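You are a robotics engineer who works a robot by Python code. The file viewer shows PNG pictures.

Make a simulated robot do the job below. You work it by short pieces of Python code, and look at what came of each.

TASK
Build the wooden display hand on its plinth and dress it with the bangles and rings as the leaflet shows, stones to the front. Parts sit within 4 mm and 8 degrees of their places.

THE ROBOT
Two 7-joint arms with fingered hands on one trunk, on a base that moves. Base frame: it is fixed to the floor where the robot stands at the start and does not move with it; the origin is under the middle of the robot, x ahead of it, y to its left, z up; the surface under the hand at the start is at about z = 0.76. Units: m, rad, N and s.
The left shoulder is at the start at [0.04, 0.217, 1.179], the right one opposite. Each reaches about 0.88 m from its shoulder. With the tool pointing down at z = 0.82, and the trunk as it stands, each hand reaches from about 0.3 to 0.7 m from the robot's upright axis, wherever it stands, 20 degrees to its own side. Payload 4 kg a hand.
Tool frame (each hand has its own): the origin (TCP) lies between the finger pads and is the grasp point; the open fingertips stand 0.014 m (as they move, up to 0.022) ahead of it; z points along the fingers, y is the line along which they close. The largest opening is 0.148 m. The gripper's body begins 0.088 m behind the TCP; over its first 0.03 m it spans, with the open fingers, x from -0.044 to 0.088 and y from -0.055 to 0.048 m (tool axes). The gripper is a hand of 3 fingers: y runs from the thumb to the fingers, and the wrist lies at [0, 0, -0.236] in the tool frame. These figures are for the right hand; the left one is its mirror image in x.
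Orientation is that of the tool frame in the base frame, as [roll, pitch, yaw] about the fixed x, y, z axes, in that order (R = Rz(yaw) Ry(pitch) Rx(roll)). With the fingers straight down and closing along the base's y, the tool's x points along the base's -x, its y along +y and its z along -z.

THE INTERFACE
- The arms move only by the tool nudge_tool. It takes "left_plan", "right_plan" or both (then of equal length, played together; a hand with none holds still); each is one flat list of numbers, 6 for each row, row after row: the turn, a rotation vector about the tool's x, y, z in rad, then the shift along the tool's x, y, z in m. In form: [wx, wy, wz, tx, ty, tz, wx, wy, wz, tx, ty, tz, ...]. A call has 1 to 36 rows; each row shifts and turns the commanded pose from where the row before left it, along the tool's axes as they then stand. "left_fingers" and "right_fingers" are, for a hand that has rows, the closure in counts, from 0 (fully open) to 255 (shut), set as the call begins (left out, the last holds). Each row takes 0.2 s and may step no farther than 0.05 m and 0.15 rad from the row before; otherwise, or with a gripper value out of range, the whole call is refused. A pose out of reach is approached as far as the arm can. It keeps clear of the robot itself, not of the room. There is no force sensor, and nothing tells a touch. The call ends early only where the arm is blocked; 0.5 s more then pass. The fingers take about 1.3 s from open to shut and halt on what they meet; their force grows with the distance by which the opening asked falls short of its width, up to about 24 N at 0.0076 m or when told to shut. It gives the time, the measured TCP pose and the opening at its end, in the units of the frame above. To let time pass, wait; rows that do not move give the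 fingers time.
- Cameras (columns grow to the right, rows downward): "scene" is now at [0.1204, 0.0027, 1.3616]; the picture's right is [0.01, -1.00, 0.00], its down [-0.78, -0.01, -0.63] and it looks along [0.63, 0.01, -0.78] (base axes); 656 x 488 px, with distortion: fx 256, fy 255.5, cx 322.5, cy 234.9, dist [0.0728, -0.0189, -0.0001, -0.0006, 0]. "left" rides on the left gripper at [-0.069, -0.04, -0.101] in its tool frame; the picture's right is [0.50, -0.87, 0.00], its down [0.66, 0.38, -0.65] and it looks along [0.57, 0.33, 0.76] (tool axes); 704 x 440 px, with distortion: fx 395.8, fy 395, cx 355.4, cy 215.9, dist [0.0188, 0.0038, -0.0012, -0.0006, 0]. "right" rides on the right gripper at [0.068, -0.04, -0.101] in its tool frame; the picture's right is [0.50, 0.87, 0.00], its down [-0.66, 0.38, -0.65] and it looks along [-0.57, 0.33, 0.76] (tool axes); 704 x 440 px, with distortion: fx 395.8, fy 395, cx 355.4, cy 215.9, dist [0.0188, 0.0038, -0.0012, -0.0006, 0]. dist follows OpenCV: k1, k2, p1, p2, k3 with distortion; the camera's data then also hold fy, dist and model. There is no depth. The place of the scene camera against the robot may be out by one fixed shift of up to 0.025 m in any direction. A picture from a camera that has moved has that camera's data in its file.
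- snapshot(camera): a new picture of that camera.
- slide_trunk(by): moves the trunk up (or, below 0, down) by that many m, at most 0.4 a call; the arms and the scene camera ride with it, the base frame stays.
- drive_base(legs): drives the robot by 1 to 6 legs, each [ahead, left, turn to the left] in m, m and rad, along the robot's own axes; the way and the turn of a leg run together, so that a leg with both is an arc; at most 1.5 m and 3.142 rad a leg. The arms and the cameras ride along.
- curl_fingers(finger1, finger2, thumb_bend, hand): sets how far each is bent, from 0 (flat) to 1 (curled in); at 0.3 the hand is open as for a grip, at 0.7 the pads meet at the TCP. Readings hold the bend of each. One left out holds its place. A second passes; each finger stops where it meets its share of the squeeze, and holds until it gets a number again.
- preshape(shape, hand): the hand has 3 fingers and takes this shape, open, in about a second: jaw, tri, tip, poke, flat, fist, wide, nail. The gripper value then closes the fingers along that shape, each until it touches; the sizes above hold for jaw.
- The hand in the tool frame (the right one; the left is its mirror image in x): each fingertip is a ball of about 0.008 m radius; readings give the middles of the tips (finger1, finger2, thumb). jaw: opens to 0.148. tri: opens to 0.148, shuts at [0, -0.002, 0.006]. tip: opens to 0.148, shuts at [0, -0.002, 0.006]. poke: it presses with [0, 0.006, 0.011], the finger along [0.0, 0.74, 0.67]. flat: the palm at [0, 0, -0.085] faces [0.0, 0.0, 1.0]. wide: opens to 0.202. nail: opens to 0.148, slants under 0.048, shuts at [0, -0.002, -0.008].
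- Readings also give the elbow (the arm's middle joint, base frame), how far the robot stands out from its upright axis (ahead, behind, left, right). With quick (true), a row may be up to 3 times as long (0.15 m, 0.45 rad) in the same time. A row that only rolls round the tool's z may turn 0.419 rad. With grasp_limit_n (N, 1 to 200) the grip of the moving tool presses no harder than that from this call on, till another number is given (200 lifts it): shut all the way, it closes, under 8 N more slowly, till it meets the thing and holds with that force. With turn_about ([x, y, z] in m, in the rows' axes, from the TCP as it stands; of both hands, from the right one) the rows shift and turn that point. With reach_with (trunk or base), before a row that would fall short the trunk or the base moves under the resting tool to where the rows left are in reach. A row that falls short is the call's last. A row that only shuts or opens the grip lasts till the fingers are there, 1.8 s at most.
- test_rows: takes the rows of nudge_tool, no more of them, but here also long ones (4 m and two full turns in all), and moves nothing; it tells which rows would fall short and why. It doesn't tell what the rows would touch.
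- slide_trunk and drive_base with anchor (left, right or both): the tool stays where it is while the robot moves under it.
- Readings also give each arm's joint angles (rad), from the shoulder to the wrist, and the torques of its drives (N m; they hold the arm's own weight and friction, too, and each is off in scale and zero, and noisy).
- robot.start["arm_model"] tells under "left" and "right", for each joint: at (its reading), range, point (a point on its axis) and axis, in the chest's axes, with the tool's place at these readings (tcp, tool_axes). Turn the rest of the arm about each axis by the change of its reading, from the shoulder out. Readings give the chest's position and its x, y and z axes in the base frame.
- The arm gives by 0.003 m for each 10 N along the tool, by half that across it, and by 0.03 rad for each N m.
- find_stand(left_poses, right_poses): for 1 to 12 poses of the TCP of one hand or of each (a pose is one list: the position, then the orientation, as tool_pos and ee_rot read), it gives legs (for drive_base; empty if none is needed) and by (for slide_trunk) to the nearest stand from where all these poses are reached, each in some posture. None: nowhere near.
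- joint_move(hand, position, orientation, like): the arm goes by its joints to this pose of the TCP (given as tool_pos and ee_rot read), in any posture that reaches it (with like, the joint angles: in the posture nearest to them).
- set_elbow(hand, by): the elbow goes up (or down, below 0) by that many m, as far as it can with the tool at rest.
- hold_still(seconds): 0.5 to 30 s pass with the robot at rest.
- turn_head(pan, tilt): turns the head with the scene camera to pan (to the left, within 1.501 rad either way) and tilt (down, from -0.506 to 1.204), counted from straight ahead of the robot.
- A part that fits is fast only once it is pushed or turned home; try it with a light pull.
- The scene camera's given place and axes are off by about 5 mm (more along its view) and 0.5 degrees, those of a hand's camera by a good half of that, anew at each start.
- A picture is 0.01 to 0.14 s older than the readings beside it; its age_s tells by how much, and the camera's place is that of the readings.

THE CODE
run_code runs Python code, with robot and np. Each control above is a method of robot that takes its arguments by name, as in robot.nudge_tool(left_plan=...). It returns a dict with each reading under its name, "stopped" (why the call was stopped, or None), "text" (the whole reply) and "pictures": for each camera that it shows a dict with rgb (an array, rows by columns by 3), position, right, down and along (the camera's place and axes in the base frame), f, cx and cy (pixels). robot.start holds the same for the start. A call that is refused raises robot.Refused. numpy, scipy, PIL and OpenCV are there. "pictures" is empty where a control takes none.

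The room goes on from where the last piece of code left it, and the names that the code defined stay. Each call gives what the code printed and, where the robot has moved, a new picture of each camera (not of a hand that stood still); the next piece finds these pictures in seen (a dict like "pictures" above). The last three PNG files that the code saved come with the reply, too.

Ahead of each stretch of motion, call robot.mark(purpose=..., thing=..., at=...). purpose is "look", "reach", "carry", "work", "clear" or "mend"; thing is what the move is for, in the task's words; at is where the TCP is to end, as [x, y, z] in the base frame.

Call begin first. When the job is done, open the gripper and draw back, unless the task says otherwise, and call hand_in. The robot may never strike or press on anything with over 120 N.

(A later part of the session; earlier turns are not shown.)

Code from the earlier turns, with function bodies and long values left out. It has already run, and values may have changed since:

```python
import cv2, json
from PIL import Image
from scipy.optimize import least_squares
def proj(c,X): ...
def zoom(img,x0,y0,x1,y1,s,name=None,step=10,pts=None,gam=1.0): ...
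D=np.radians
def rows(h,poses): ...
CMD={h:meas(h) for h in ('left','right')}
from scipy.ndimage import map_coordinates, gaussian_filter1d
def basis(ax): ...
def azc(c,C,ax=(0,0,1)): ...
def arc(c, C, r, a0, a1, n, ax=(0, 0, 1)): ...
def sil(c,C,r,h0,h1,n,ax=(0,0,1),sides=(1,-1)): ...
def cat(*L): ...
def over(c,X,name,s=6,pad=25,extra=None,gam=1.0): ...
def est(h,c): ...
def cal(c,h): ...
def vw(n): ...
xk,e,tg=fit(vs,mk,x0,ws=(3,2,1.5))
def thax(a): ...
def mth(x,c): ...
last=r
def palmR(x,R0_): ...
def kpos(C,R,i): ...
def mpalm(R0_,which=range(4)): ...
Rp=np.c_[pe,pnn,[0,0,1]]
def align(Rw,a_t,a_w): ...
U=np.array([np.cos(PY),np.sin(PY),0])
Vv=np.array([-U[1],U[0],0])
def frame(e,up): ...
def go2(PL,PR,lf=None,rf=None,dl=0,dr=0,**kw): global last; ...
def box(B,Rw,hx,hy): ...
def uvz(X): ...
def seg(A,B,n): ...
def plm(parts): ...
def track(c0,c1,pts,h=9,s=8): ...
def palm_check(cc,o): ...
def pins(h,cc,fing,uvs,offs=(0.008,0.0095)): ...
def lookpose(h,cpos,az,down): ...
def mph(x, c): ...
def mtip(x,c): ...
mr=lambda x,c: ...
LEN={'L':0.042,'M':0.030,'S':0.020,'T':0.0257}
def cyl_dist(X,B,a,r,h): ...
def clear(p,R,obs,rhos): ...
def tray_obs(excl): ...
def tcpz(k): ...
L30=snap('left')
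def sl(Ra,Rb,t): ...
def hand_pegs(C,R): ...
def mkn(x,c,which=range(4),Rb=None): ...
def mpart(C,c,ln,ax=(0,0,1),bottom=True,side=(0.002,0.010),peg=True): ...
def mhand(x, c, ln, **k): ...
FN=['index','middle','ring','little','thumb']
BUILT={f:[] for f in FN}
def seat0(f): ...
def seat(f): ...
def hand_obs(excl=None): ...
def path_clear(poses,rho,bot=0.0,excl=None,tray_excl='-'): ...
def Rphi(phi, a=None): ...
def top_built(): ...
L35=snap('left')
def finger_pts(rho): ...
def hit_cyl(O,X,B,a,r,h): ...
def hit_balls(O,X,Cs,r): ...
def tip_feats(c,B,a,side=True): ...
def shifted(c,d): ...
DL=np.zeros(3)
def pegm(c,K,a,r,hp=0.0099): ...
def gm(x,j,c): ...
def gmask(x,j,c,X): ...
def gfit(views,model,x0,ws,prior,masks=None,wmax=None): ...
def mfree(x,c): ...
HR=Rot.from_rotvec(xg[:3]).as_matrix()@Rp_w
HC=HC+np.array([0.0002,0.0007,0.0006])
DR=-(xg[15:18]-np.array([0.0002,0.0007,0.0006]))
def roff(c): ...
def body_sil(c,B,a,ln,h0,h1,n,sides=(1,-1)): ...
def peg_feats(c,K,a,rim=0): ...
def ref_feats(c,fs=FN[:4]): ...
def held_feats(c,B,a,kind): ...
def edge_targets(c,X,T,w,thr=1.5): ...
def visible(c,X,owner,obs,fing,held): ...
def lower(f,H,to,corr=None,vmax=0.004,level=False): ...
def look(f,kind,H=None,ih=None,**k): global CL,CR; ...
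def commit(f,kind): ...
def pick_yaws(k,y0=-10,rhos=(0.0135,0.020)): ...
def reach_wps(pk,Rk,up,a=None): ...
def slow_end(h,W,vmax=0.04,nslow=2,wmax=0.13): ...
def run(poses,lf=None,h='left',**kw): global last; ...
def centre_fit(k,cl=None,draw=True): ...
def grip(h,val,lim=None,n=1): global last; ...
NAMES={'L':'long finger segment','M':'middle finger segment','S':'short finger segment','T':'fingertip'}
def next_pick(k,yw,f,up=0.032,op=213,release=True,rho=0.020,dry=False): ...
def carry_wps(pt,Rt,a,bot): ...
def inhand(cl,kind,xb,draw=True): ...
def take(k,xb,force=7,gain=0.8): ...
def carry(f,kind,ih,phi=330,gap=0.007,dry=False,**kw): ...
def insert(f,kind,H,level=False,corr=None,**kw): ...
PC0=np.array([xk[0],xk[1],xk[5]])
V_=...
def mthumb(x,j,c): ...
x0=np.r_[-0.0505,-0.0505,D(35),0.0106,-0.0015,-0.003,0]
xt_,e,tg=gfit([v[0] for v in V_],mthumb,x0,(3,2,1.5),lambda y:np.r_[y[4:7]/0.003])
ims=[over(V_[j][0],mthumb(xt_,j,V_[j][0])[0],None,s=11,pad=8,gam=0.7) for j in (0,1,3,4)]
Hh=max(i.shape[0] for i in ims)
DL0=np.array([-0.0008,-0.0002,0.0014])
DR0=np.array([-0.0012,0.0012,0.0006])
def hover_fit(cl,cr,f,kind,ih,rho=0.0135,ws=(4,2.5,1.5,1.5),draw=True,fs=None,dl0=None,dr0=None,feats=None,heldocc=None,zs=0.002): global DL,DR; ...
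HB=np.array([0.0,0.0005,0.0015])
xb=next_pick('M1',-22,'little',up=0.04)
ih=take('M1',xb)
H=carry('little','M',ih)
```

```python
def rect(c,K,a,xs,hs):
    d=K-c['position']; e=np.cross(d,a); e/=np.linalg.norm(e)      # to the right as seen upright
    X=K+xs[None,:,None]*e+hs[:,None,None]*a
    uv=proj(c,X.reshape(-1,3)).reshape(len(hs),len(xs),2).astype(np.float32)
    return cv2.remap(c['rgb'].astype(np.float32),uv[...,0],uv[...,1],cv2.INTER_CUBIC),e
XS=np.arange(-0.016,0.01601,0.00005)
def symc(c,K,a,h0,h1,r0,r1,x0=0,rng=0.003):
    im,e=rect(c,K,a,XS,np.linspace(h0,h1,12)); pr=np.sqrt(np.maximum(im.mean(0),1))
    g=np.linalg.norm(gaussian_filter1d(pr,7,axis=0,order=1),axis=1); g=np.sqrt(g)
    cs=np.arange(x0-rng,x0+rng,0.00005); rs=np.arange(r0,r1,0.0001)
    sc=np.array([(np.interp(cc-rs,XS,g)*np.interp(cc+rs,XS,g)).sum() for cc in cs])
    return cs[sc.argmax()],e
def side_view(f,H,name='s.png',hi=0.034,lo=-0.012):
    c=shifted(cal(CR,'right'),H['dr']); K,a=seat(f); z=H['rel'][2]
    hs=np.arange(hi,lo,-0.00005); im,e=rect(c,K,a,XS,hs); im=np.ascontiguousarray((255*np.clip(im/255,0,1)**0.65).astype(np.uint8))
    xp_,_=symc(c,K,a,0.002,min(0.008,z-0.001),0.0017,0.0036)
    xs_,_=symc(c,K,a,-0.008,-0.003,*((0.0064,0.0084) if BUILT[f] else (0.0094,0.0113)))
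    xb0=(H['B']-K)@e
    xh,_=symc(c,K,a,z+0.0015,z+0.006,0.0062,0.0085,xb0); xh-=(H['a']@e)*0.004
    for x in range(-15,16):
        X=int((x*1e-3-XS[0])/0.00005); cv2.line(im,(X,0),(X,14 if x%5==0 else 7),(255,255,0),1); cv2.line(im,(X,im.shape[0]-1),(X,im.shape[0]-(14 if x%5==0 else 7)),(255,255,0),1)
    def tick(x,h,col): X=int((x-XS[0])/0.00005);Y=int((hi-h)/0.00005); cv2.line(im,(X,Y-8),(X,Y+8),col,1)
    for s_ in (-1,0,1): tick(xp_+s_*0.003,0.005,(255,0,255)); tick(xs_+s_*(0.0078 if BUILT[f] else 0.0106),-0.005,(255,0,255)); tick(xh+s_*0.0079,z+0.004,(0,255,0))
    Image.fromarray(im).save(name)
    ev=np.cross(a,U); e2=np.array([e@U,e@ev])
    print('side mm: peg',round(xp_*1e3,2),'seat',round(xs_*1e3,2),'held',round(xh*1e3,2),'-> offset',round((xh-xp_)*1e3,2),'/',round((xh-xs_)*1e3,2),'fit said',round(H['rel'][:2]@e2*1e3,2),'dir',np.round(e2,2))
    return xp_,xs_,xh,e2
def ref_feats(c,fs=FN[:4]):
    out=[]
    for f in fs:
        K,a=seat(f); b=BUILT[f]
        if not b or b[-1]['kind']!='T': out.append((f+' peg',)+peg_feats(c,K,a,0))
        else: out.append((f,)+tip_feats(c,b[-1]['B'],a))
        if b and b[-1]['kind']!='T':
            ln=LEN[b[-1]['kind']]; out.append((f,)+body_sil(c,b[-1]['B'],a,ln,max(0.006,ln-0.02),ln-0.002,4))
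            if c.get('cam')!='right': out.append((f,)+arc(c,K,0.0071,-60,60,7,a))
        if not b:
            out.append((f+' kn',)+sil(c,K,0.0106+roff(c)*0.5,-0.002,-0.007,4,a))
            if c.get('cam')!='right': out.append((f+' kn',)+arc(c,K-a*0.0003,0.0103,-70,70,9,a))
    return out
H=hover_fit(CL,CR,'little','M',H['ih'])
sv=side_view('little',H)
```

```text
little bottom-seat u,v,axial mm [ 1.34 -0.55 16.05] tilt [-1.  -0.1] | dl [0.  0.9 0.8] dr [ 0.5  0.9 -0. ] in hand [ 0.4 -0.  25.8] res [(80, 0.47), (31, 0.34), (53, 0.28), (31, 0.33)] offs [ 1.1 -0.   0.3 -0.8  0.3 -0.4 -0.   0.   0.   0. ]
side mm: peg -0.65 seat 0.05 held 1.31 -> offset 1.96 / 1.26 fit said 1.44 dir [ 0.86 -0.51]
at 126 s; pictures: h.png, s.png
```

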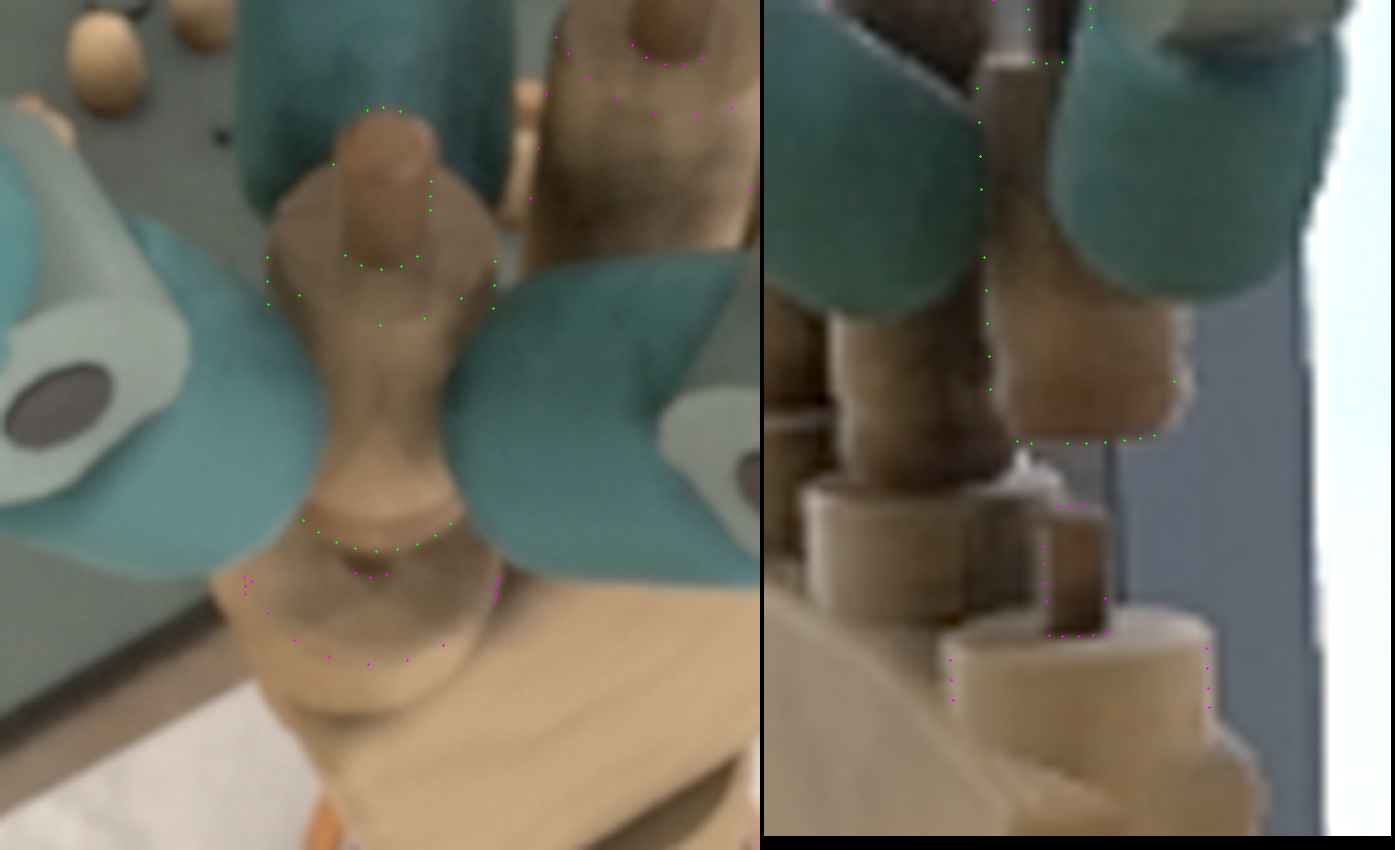

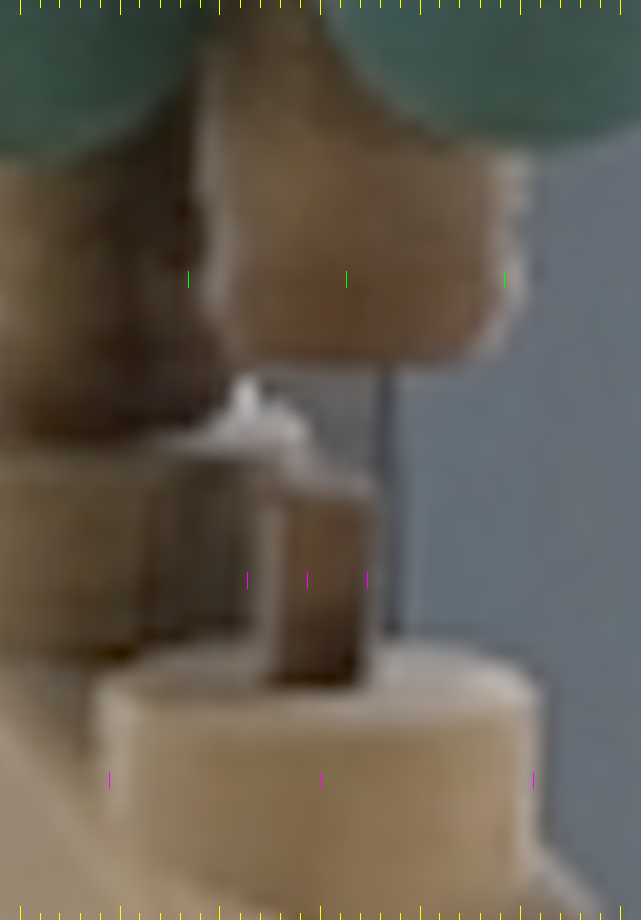

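```python
def top_view(f,H,name='t.png',kind='M'):
    c=shifted(cal(CL,'left'),H['dl']); K,a=seat(f); ev=np.cross(a,U); K=K+H['offs'][FN.index(f)][0]*U+H['offs'][FN.index(f)][1]*ev
    d=K-c['position']; e=np.cross(d,a); e/=np.linalg.norm(e); fw=np.cross(a,e)   # fw: away from the camera
    g=np.arange(-0.013,0.01301,0.00006); ims=[]
    lv=[(K,K,(0.003,0.0072 if BUILT[f] else 0.0104),(255,0,255)),(K+a*((H['B']-K)@a+0.0004),H['B'],(0.0073,) if kind!='R' else (0.0086,0.0109),(0,255,0))]
    if kind not in 'TR': Tp=H['B']+H['a']*LEN[kind]; lv.append((K+a*((Tp-K)@a),Tp,(0.003,0.0072),(0,255,0)))
    for O,C,rs,col in lv:
        X=O+g[None,:,None]*e-g[:,None,None]*fw; uv=proj(c,X.reshape(-1,3)).reshape(len(g),len(g),2).astype(np.float32)
        im=cv2.remap(c['rgb'].astype(np.float32),uv[...,0],uv[...,1],cv2.INTER_CUBIC); im=im+0.8*(im-cv2.GaussianBlur(im,(0,0),25))
        lo,hi=np.percentile(im,1),np.percentile(im,99.5); im=np.ascontiguousarray((255*np.clip((im-lo)/(hi-lo),0,1)**0.85).astype(np.uint8))
        cx=((C-O)@e+0.013)/0.00006; cy=(-(C-O)@fw+0.013)/0.00006
        for r_ in rs:
            for t in np.arange(0,360,15): cv2.circle(im,(int(cx+r_/0.00006*np.cos(D(t))),int(cy+r_/0.00006*np.sin(D(t)))),1,col,-1)
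        m=len(g)//2
        for x in range(-12,13): X_=int(m+x/0.06); cv2.line(im,(X_,im.shape[0]-1),(X_,im.shape[0]-(14 if x%5==0 else 6)),(255,255,0),1)
        ims.append(np.pad(im,((0,0),(0,4),(0,0))))
    Image.fromarray(np.hstack(ims)).save(name)
    e2=np.array([e@U,e@ev]); print('top view: right dir',np.round(e2,2),'fit lateral',round(H['rel'][:2]@e2*1e3,2),'fit away',round(H['rel'][:2]@np.array([fw@U,fw@ev])*1e3,2),'(16.7 px per mm)')
    return e2
e_top=top_view('little',H)
```

```text
top view: right dir [0.53 0.85] fit lateral 0.24 fit away -1.43 (16.7 px per mm)
at 126 s; pictures: t.png
```

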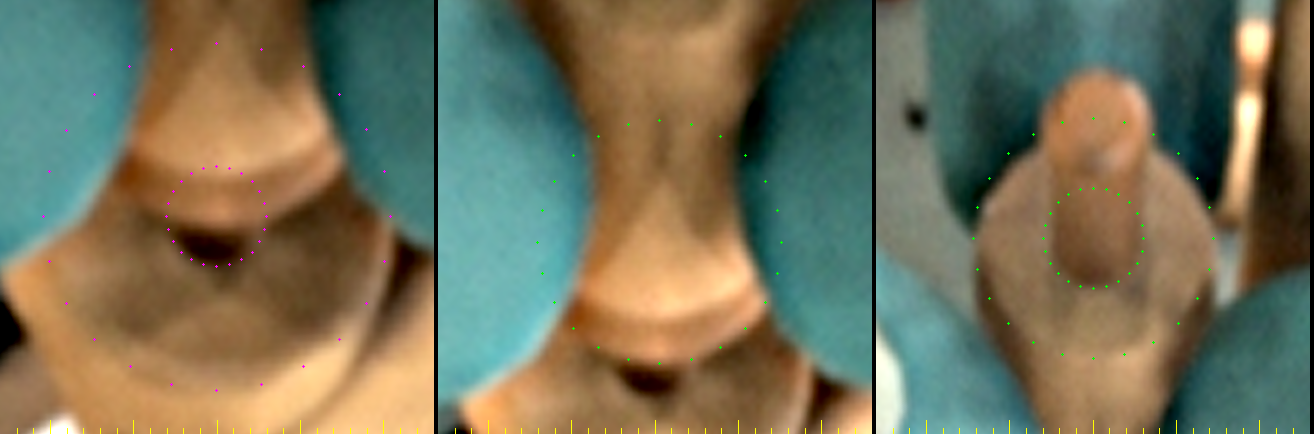

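```python
import inspect
H,ok=insert('little','M',H,corr=(2.1,-0.75)); print(ok)
```

```text
left cam-tool [0.6307 0.1038 0.9994] vs cmd mm [ 1.6 -1.1 -0.3] deg [ 0.09  0.06 -0.13]
little bottom-seat u,v,axial mm [-1.09  0.52  5.41] tilt [-1.5  0.4] | dl [-0.6  1.2  1.2] dr [-1.7 -1.4  0.1] in hand [ 1.1  0.2 27.1] res [(65, 0.33), (32, 0.24), (65, 0.39), (34, 0.36)] offs [ 0.4 -0.9  0.9  0.1  0.3 -0.1 -0.   0.   0.   0. ]
left cam-tool [0.6307 0.1049 0.9931] vs cmd mm [ 1.1  0.4 -0.4] deg [ 0.1  -0.05 -0.12]
little bottom-seat u,v,axial mm [-1.12  0.51 -0.9 ] tilt [-2.   0.5] | dl [-0.6 -0.   1.7] dr [-2.1 -2.   0.2] in hand [ 1.2  0.3 27.6] res [(67, 0.45), (33, 0.26), (58, 0.33), (31, 0.26)] offs [ 1.5  0.5  1.  -0.   0.3 -0.  -0.  -0.   0.   0. ]
True
at 129 s; pictures: scene, left, h.png
```

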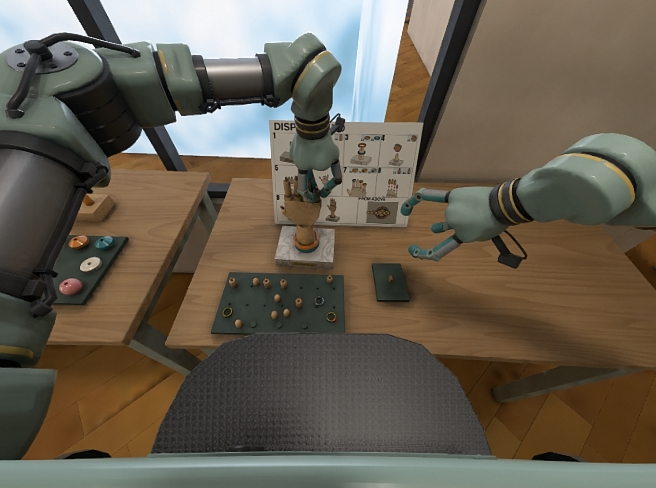

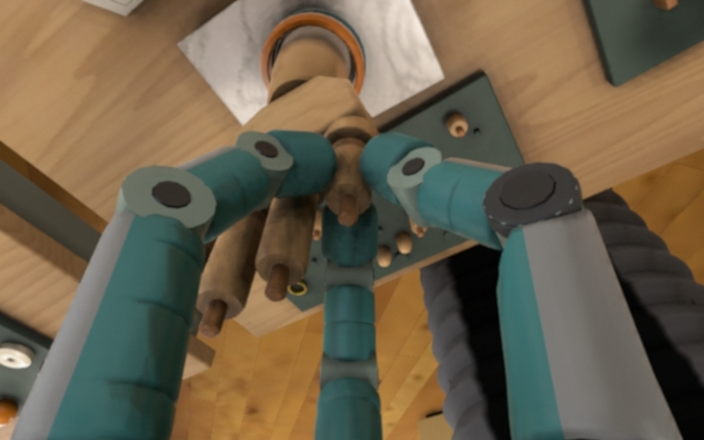

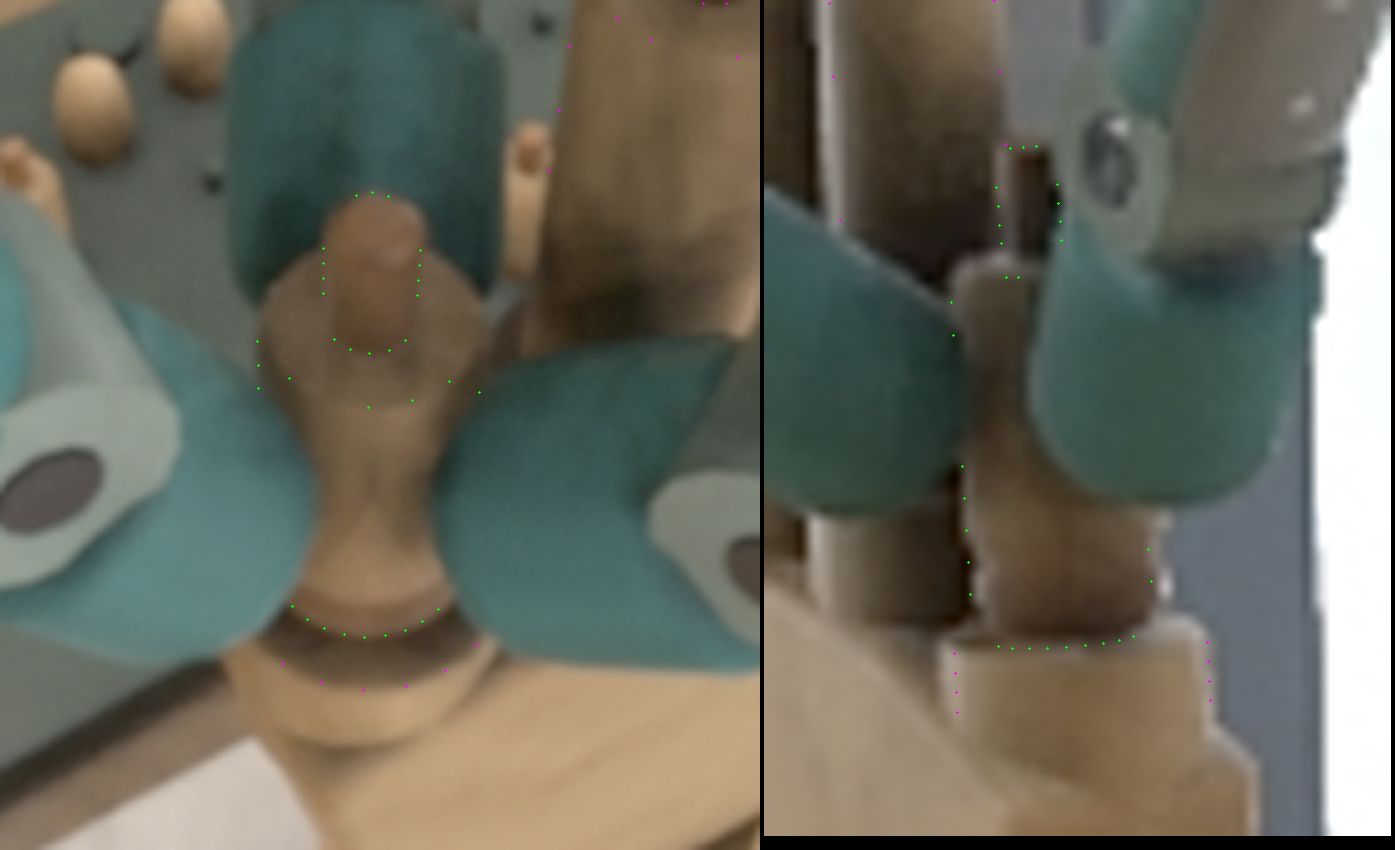

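```python
commit('little','M')
for k in ['M2','M3','M4','M5']: print(k,pick_yaws(k,10))
for up in (0.05,0.065): next_pick('M5',30,'thumb',up=up,dry=True)
```

```text
M2 [(-50, np.float64(-1.6)), (-40, np.float64(3.7)), (-30, np.float64(5.9)), (-20, np.float64(2.2)), (-10, np.float64(-2.1)), (0, np.float64(-4.9)), (10, np.float64(-4.7)), (20, np.float64(-1.6)), (30, np.float64(0.3)), (40, np.float64(-4.2)), (50, np.float64(-6.9)), (60, np.float64(-5.3)), (70, np.float64(-1.6))]
M3 [(-50, np.float64(-0.3)), (-40, np.float64(3.7)), (-30, np.float64(0.3)), (-20, np.float64(-4.2)), (-10, np.float64(-6.9)), (0, np.float64(-5.3)), (10, np.float64(-1.7)), (20, np.float64(-5.1)), (30, np.float64(-9.3)), (40, np.float64(-9.7)), (50, np.float64(-7.8)), (60, np.float64(-4.0)), (70, np.float64(-0.3))]
M4 [(-50, np.float64(27.0)), (-40, np.float64(22.5)), (-30, np.float64(17.8)), (-20, np.float64(13.1)), (-10, np.float64(9.8)), (0, np.float64(8.6)), (10, np.float64(10.0)), (20, np.float64(13.4)), (30, np.float64(18.2)), (40, np.float64(22.8)), (50, np.float64(27.3)), (60, np.float64(31.3)), (70, np.float64(27.0))]
M5 [(-50, np.float64(-0.7)), (-40, np.float64(-4.9)), (-30, np.float64(-7.0)), (-20, np.float64(-6.1)), (-10, np.float64(-2.4)), (0, np.float64(1.4)), (10, np.float64(5.3)), (20, np.float64(9.4)), (30, np.float64(9.8)), (40, np.float64(8.9)), (50, np.float64(6.9)), (60, np.float64(2.9)), (70, np.float64(-0.7))]
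clear [(-3, 'ring peg'), (35, 'ring'), (1000, ''), (121, 'observer')] 15
every row is in reach
left fingertips at the last pose, as now bent (base frame): [[0.468, 0.175, 0.796], [0.448, 0.164, 0.796], [0.469, 0.152, 0.796]]
clear [(2, 'ring'), (35, 'ring'), (1000, ''), (121, 'observer')] 15
every row is in reach
left fingertips at the last pose, as now bent (base frame): [[0.468, 0.175, 0.796], [0.448, 0.163, 0.796], [0.469, 0.152, 0.796]]
at 129 s; pictures: scene
```

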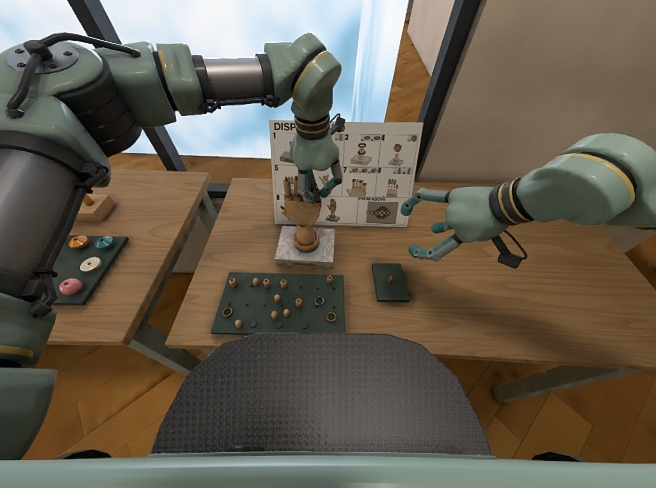

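```python
xb=next_pick('M5',30,'thumb',up=0.068)
```

```text
clear [(2, 'ring'), (35, 'ring'), (1000, ''), (121, 'observer')] 15
w 0.0244 [[-0.0168, 0.0111, 0.0054], [0.0171, 0.0094, 0.006], [-0.0002, -0.0193, 0.0055]] t 129.9
left cam-tool [0.4625 0.1627 0.8007] vs cmd mm [ 1.2 -1.8  0.9] deg [0.27 0.17 0.08]
M5 bottom in tool mm [-0.77  2.07 26.04] expected [ 0.8  3.8 28.5] [0.7]
at 133 s; pictures: scene, left, p.png
```

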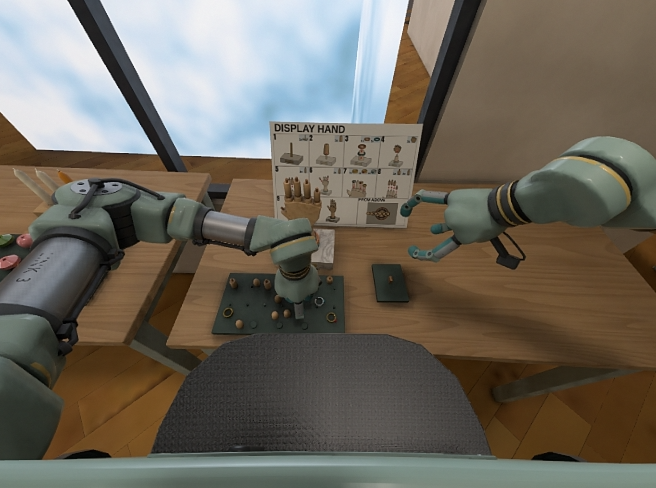

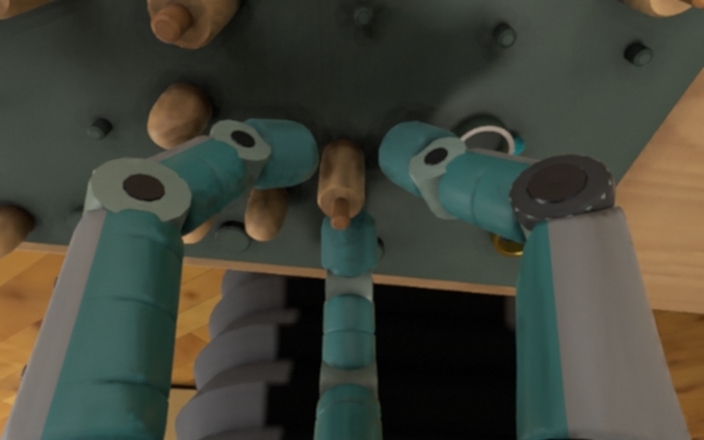

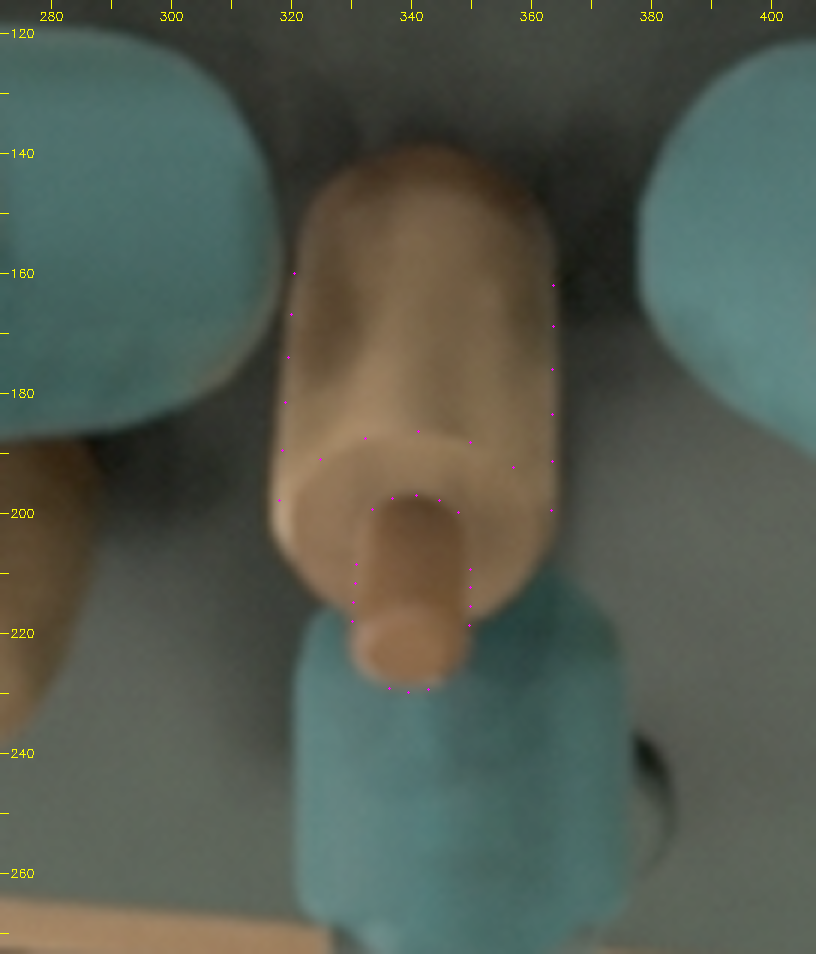

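```python
xb=np.array([0.0,0.0026,0.0270]); ih=take('M5',xb)
print(seat('thumb'))
for phi in (30,0,60,150): carry('thumb','M',ih,phi=phi,dry=True)
```

```text
w 0.0131 [[-0.0118, 0.0058, 0.0049], [0.0109, 0.0069, 0.005], [-0.0003, -0.0145, 0.0048]] t 135.3
in hand bottom [ 0.22  0.1  26.78] tilt [-0.3 -1.9] [0.24]
(array([0.6463, 0.1853, 0.9303]), array([0.0951, 0.562 , 0.8216]))
clear [(14, 'palm'), (46, 'index'), (11, 'palm'), (158, 'observer')] 18
every row is in reach
left fingertips at the last pose, as now bent (base frame): [[0.653, 0.216, 0.955], [0.638, 0.203, 0.965], [0.661, 0.199, 0.966]]
clear [(7, 'index kn'), (45, 'index'), (11, 'palm'), (158, 'observer')] 18
every row is in reach
left fingertips at the last pose, as now bent (base frame): [[0.659, 0.214, 0.956], [0.638, 0.209, 0.961], [0.656, 0.196, 0.969]]
clear [(6, 'index kn'), (47, 'forearm'), (11, 'palm'), (158, 'observer')] 18
every row is in reach
left fingertips at the last pose, as now bent (base frame): [[0.646, 0.216, 0.956], [0.642, 0.198, 0.968], [0.664, 0.204, 0.962]]
clear [(13, 'palm'), (47, 'forearm'), (11, 'palm'), (158, 'observer')] 28
every row is in reach
left fingertips at the last pose, as now bent (base frame): [[0.639, 0.202, 0.965], [0.66, 0.198, 0.966], [0.653, 0.217, 0.955]]
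at 135 s; pictures: scene, left, p.png
```

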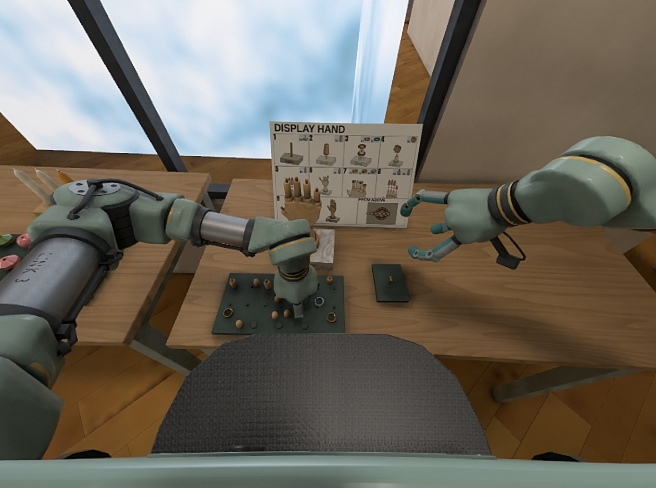

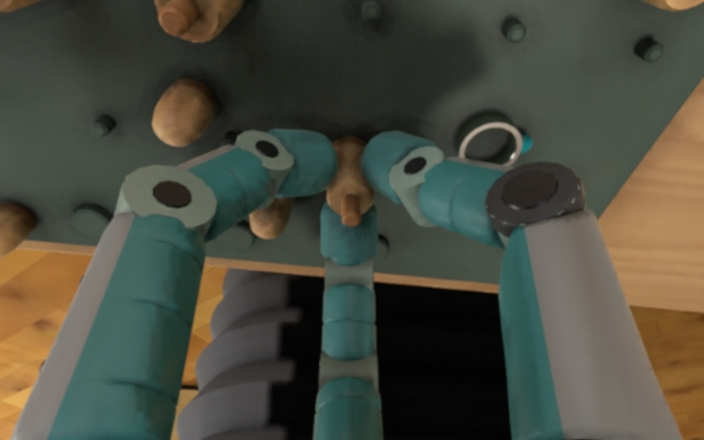

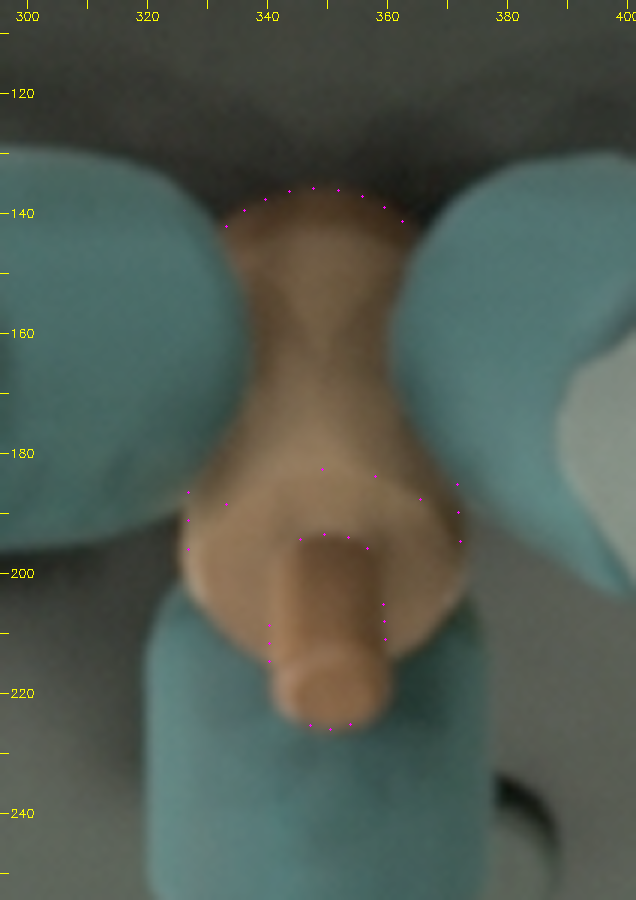

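```python
def carry_thumb(kind,ih,phi=30,gap=0.007,dry=False,**kw):
    f='thumb'; K,a=seat(f); Rt=align(Rphi(phi,a),ih[1],a); pt=K+a*(0.010+gap)-Rt@ih[0]-HB
    p0,R0_=CMD['left']; pre=pt+a*0.022; v0=p0+[0,0,0.035]
    v2=pre-0.04*U+0.012*Vv+[0,0,-0.005]
    W=[(v0,R0_,0.015),(v2,sl(R0_,Rt,0.9),0.05),(pre,Rt,0.012),(pt+a*0.008,Rt,0.002),(pt,Rt)]
    Pp=slow_end('left',W)
    cl_=path_clear([CMD['left']]+Pp,0.0135,ih[0][2],f,tray_excl='x'); print('clear',cl_,len(Pp))
    if dry or min(c[0] for c in cl_)<0: print(robot.test_rows(left_plan=rows('left',Pp))['text']); return None
    robot.mark(purpose='carry',thing=NAMES[kind]+' onto the thumb',at=(pt-a*(0.01+gap)).tolist())
    run(Pp); return look(f,kind,ih=ih,fs=FN,**kw)
carry_thumb('M',ih,dry=True)
print(last['left_joints'] if 'left_joints' in last else last.keys())
```

```text
clear [(13, 'T4'), (25, 'palm'), (11, 'palm'), (158, 'observer')] 12
every row is in reach
left fingertips at the last pose, as now bent (base frame): [[0.653, 0.216, 0.955], [0.638, 0.203, 0.965], [0.662, 0.198, 0.966]]
dict_keys(['stopped', 'text', 'time_s', 'left_tool_pos', 'left_ee_rot', 'left_width', 'left_shape', 'left_bend', 'left_fingertips', 'left_joint angles', 'left_joint torques', 'left_elbow', 'right_tool_pos', 'right_ee_rot', 'right_width', 'right_shape', 'right_bend', 'right_fingertips', 'right_joint angles', 'right_joint torques', 'right_elbow', "left joints allow a turn about the tool's z of", 'trunk travel left (down, up)', 'robot x, y, heading', 'stands out', 'chest position', 'chest axes', 'head pan, tilt', 'pictures'])
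at 135 s; pictures: scene
```

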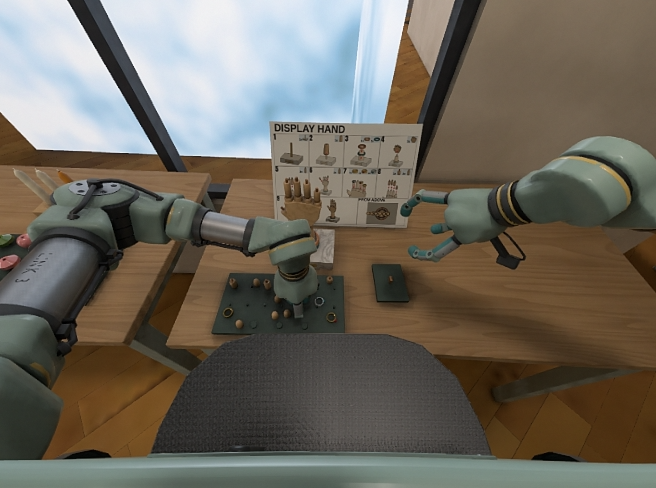

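```python
H=carry_thumb('M',ih); top_view('thumb',H)
```

```text
clear [(13, 'T4'), (25, 'palm'), (11, 'palm'), (158, 'observer')] 12
left cam-tool [0.6512 0.2096 0.9652] vs cmd mm [ 1.2 -0.3  0.7] deg [ 0.15 -0.02  0.1 ]
thumb bottom-seat u,v,axial mm [ 0.94 -0.51 18.51] tilt [-0.   0.8] | dl [-0.6  0.8  1.6] dr [-0.4  1.5 -0. ] in hand [ 0.2 -0.4 26.1] res [(33, 0.42), (33, 0.36), (82, 0.31), (18, 0.31)] offs [-0.3 -0.   0.8 -0.  -0.2 -0.1 -0.  -0.1  0.1  0. ]
top view: right dir [-0.5   0.86] fit lateral -0.91 fit away -0.56 (16.7 px per mm)
at 138 s; pictures: scene, left, h.png, t.png
```

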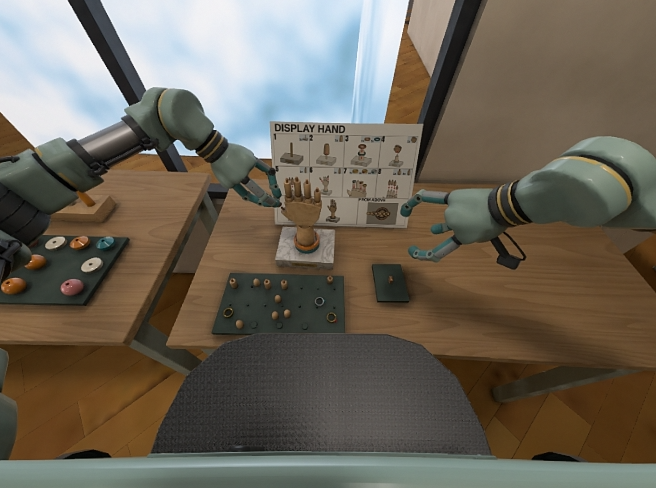

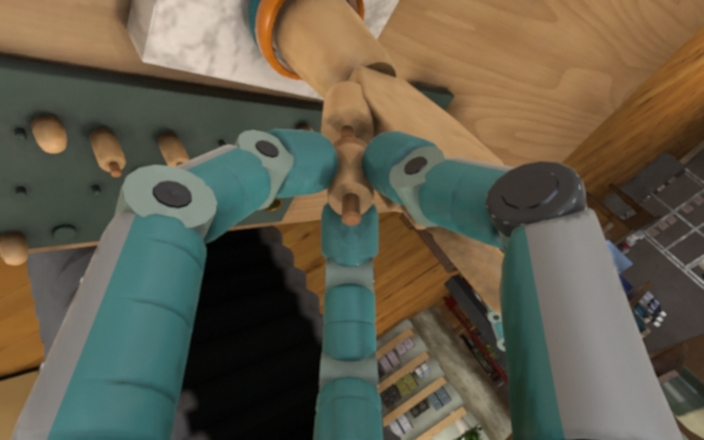

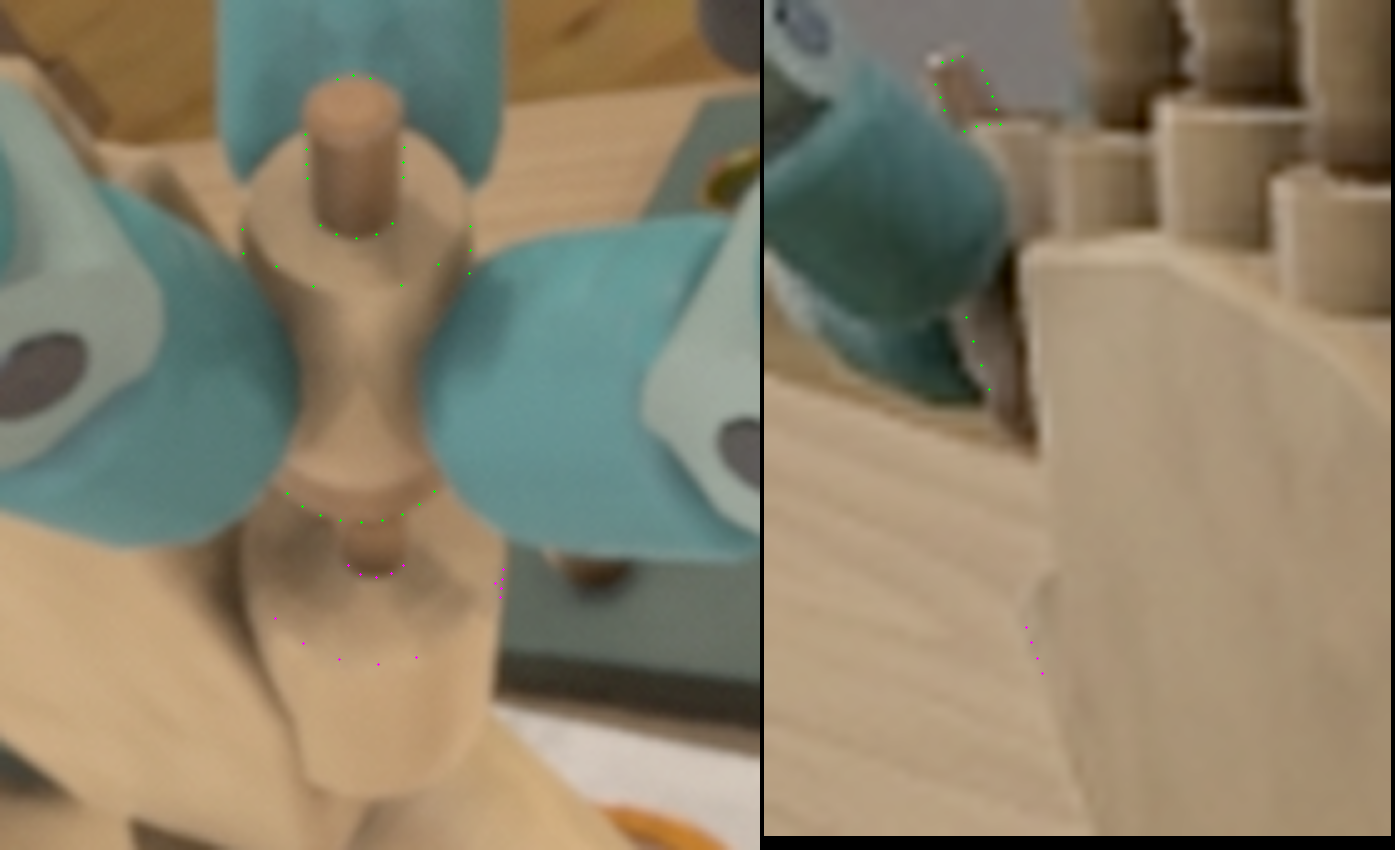

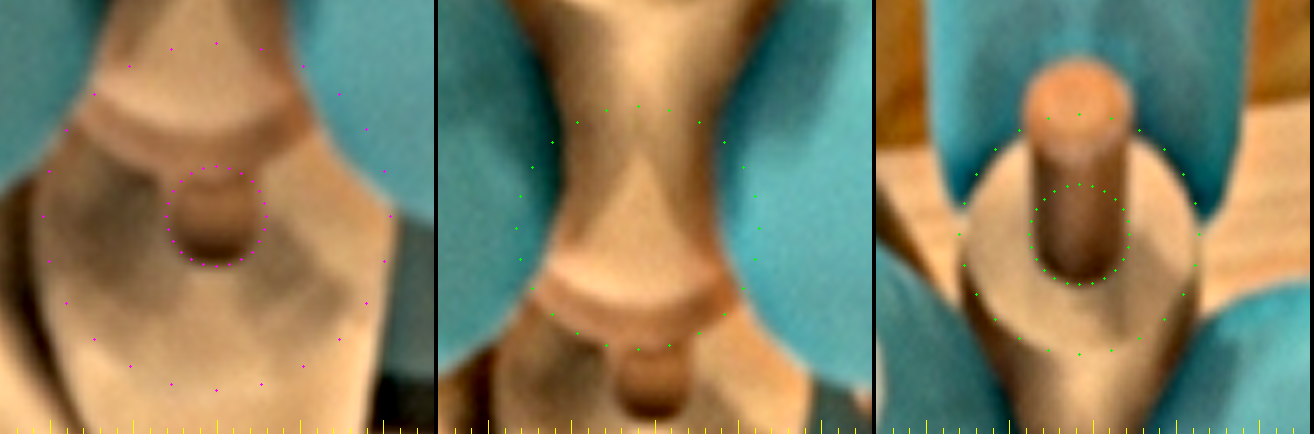

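```python
H,ok=insert('thumb','M',H,fs=FN); print(ok); top_view('thumb',H)
```

```text
left cam-tool [0.6491 0.2029 0.9548] vs cmd mm [ 1.2 -0.4  1. ] deg [0.18 0.06 0.11]
thumb bottom-seat u,v,axial mm [0.53 0.4  5.99] tilt [0.1 0.6] | dl [0.1 1.2 1.5] dr [ 0.   1.7 -0.1] in hand [ 0.3 -0.3 26.3] res [(27, 0.2), (32, 0.33), (83, 0.47), (18, 0.64)] offs [-0.2  0.2  0.  -0.2 -0.   0.  -0.  -0.1  0.  -0.1]
left cam-tool [0.6486 0.2013 0.9496] vs cmd mm [1.7 1.9 1.3] deg [0.22 0.06 0.18]
thumb bottom-seat u,v,axial mm [0.07 0.04 0.93] tilt [0.2 1.6] | dl [-0.6 -0.3  1.7] dr [ 0.9  2.7 -0.3] in hand [ 0.4 -0.6 25.4] res [(25, 0.23), (32, 0.35), (83, 0.41), (17, 1.04)] offs [-0.   0.1 -0.   0.  -1.1 -0.1  0.1 -0.1  0.1  0.1]
True
top view: right dir [-0.52  0.86] fit lateral -0.0 fit away -0.08 (16.7 px per mm)
at 141 s; pictures: scene, left, h.png, t.png
```

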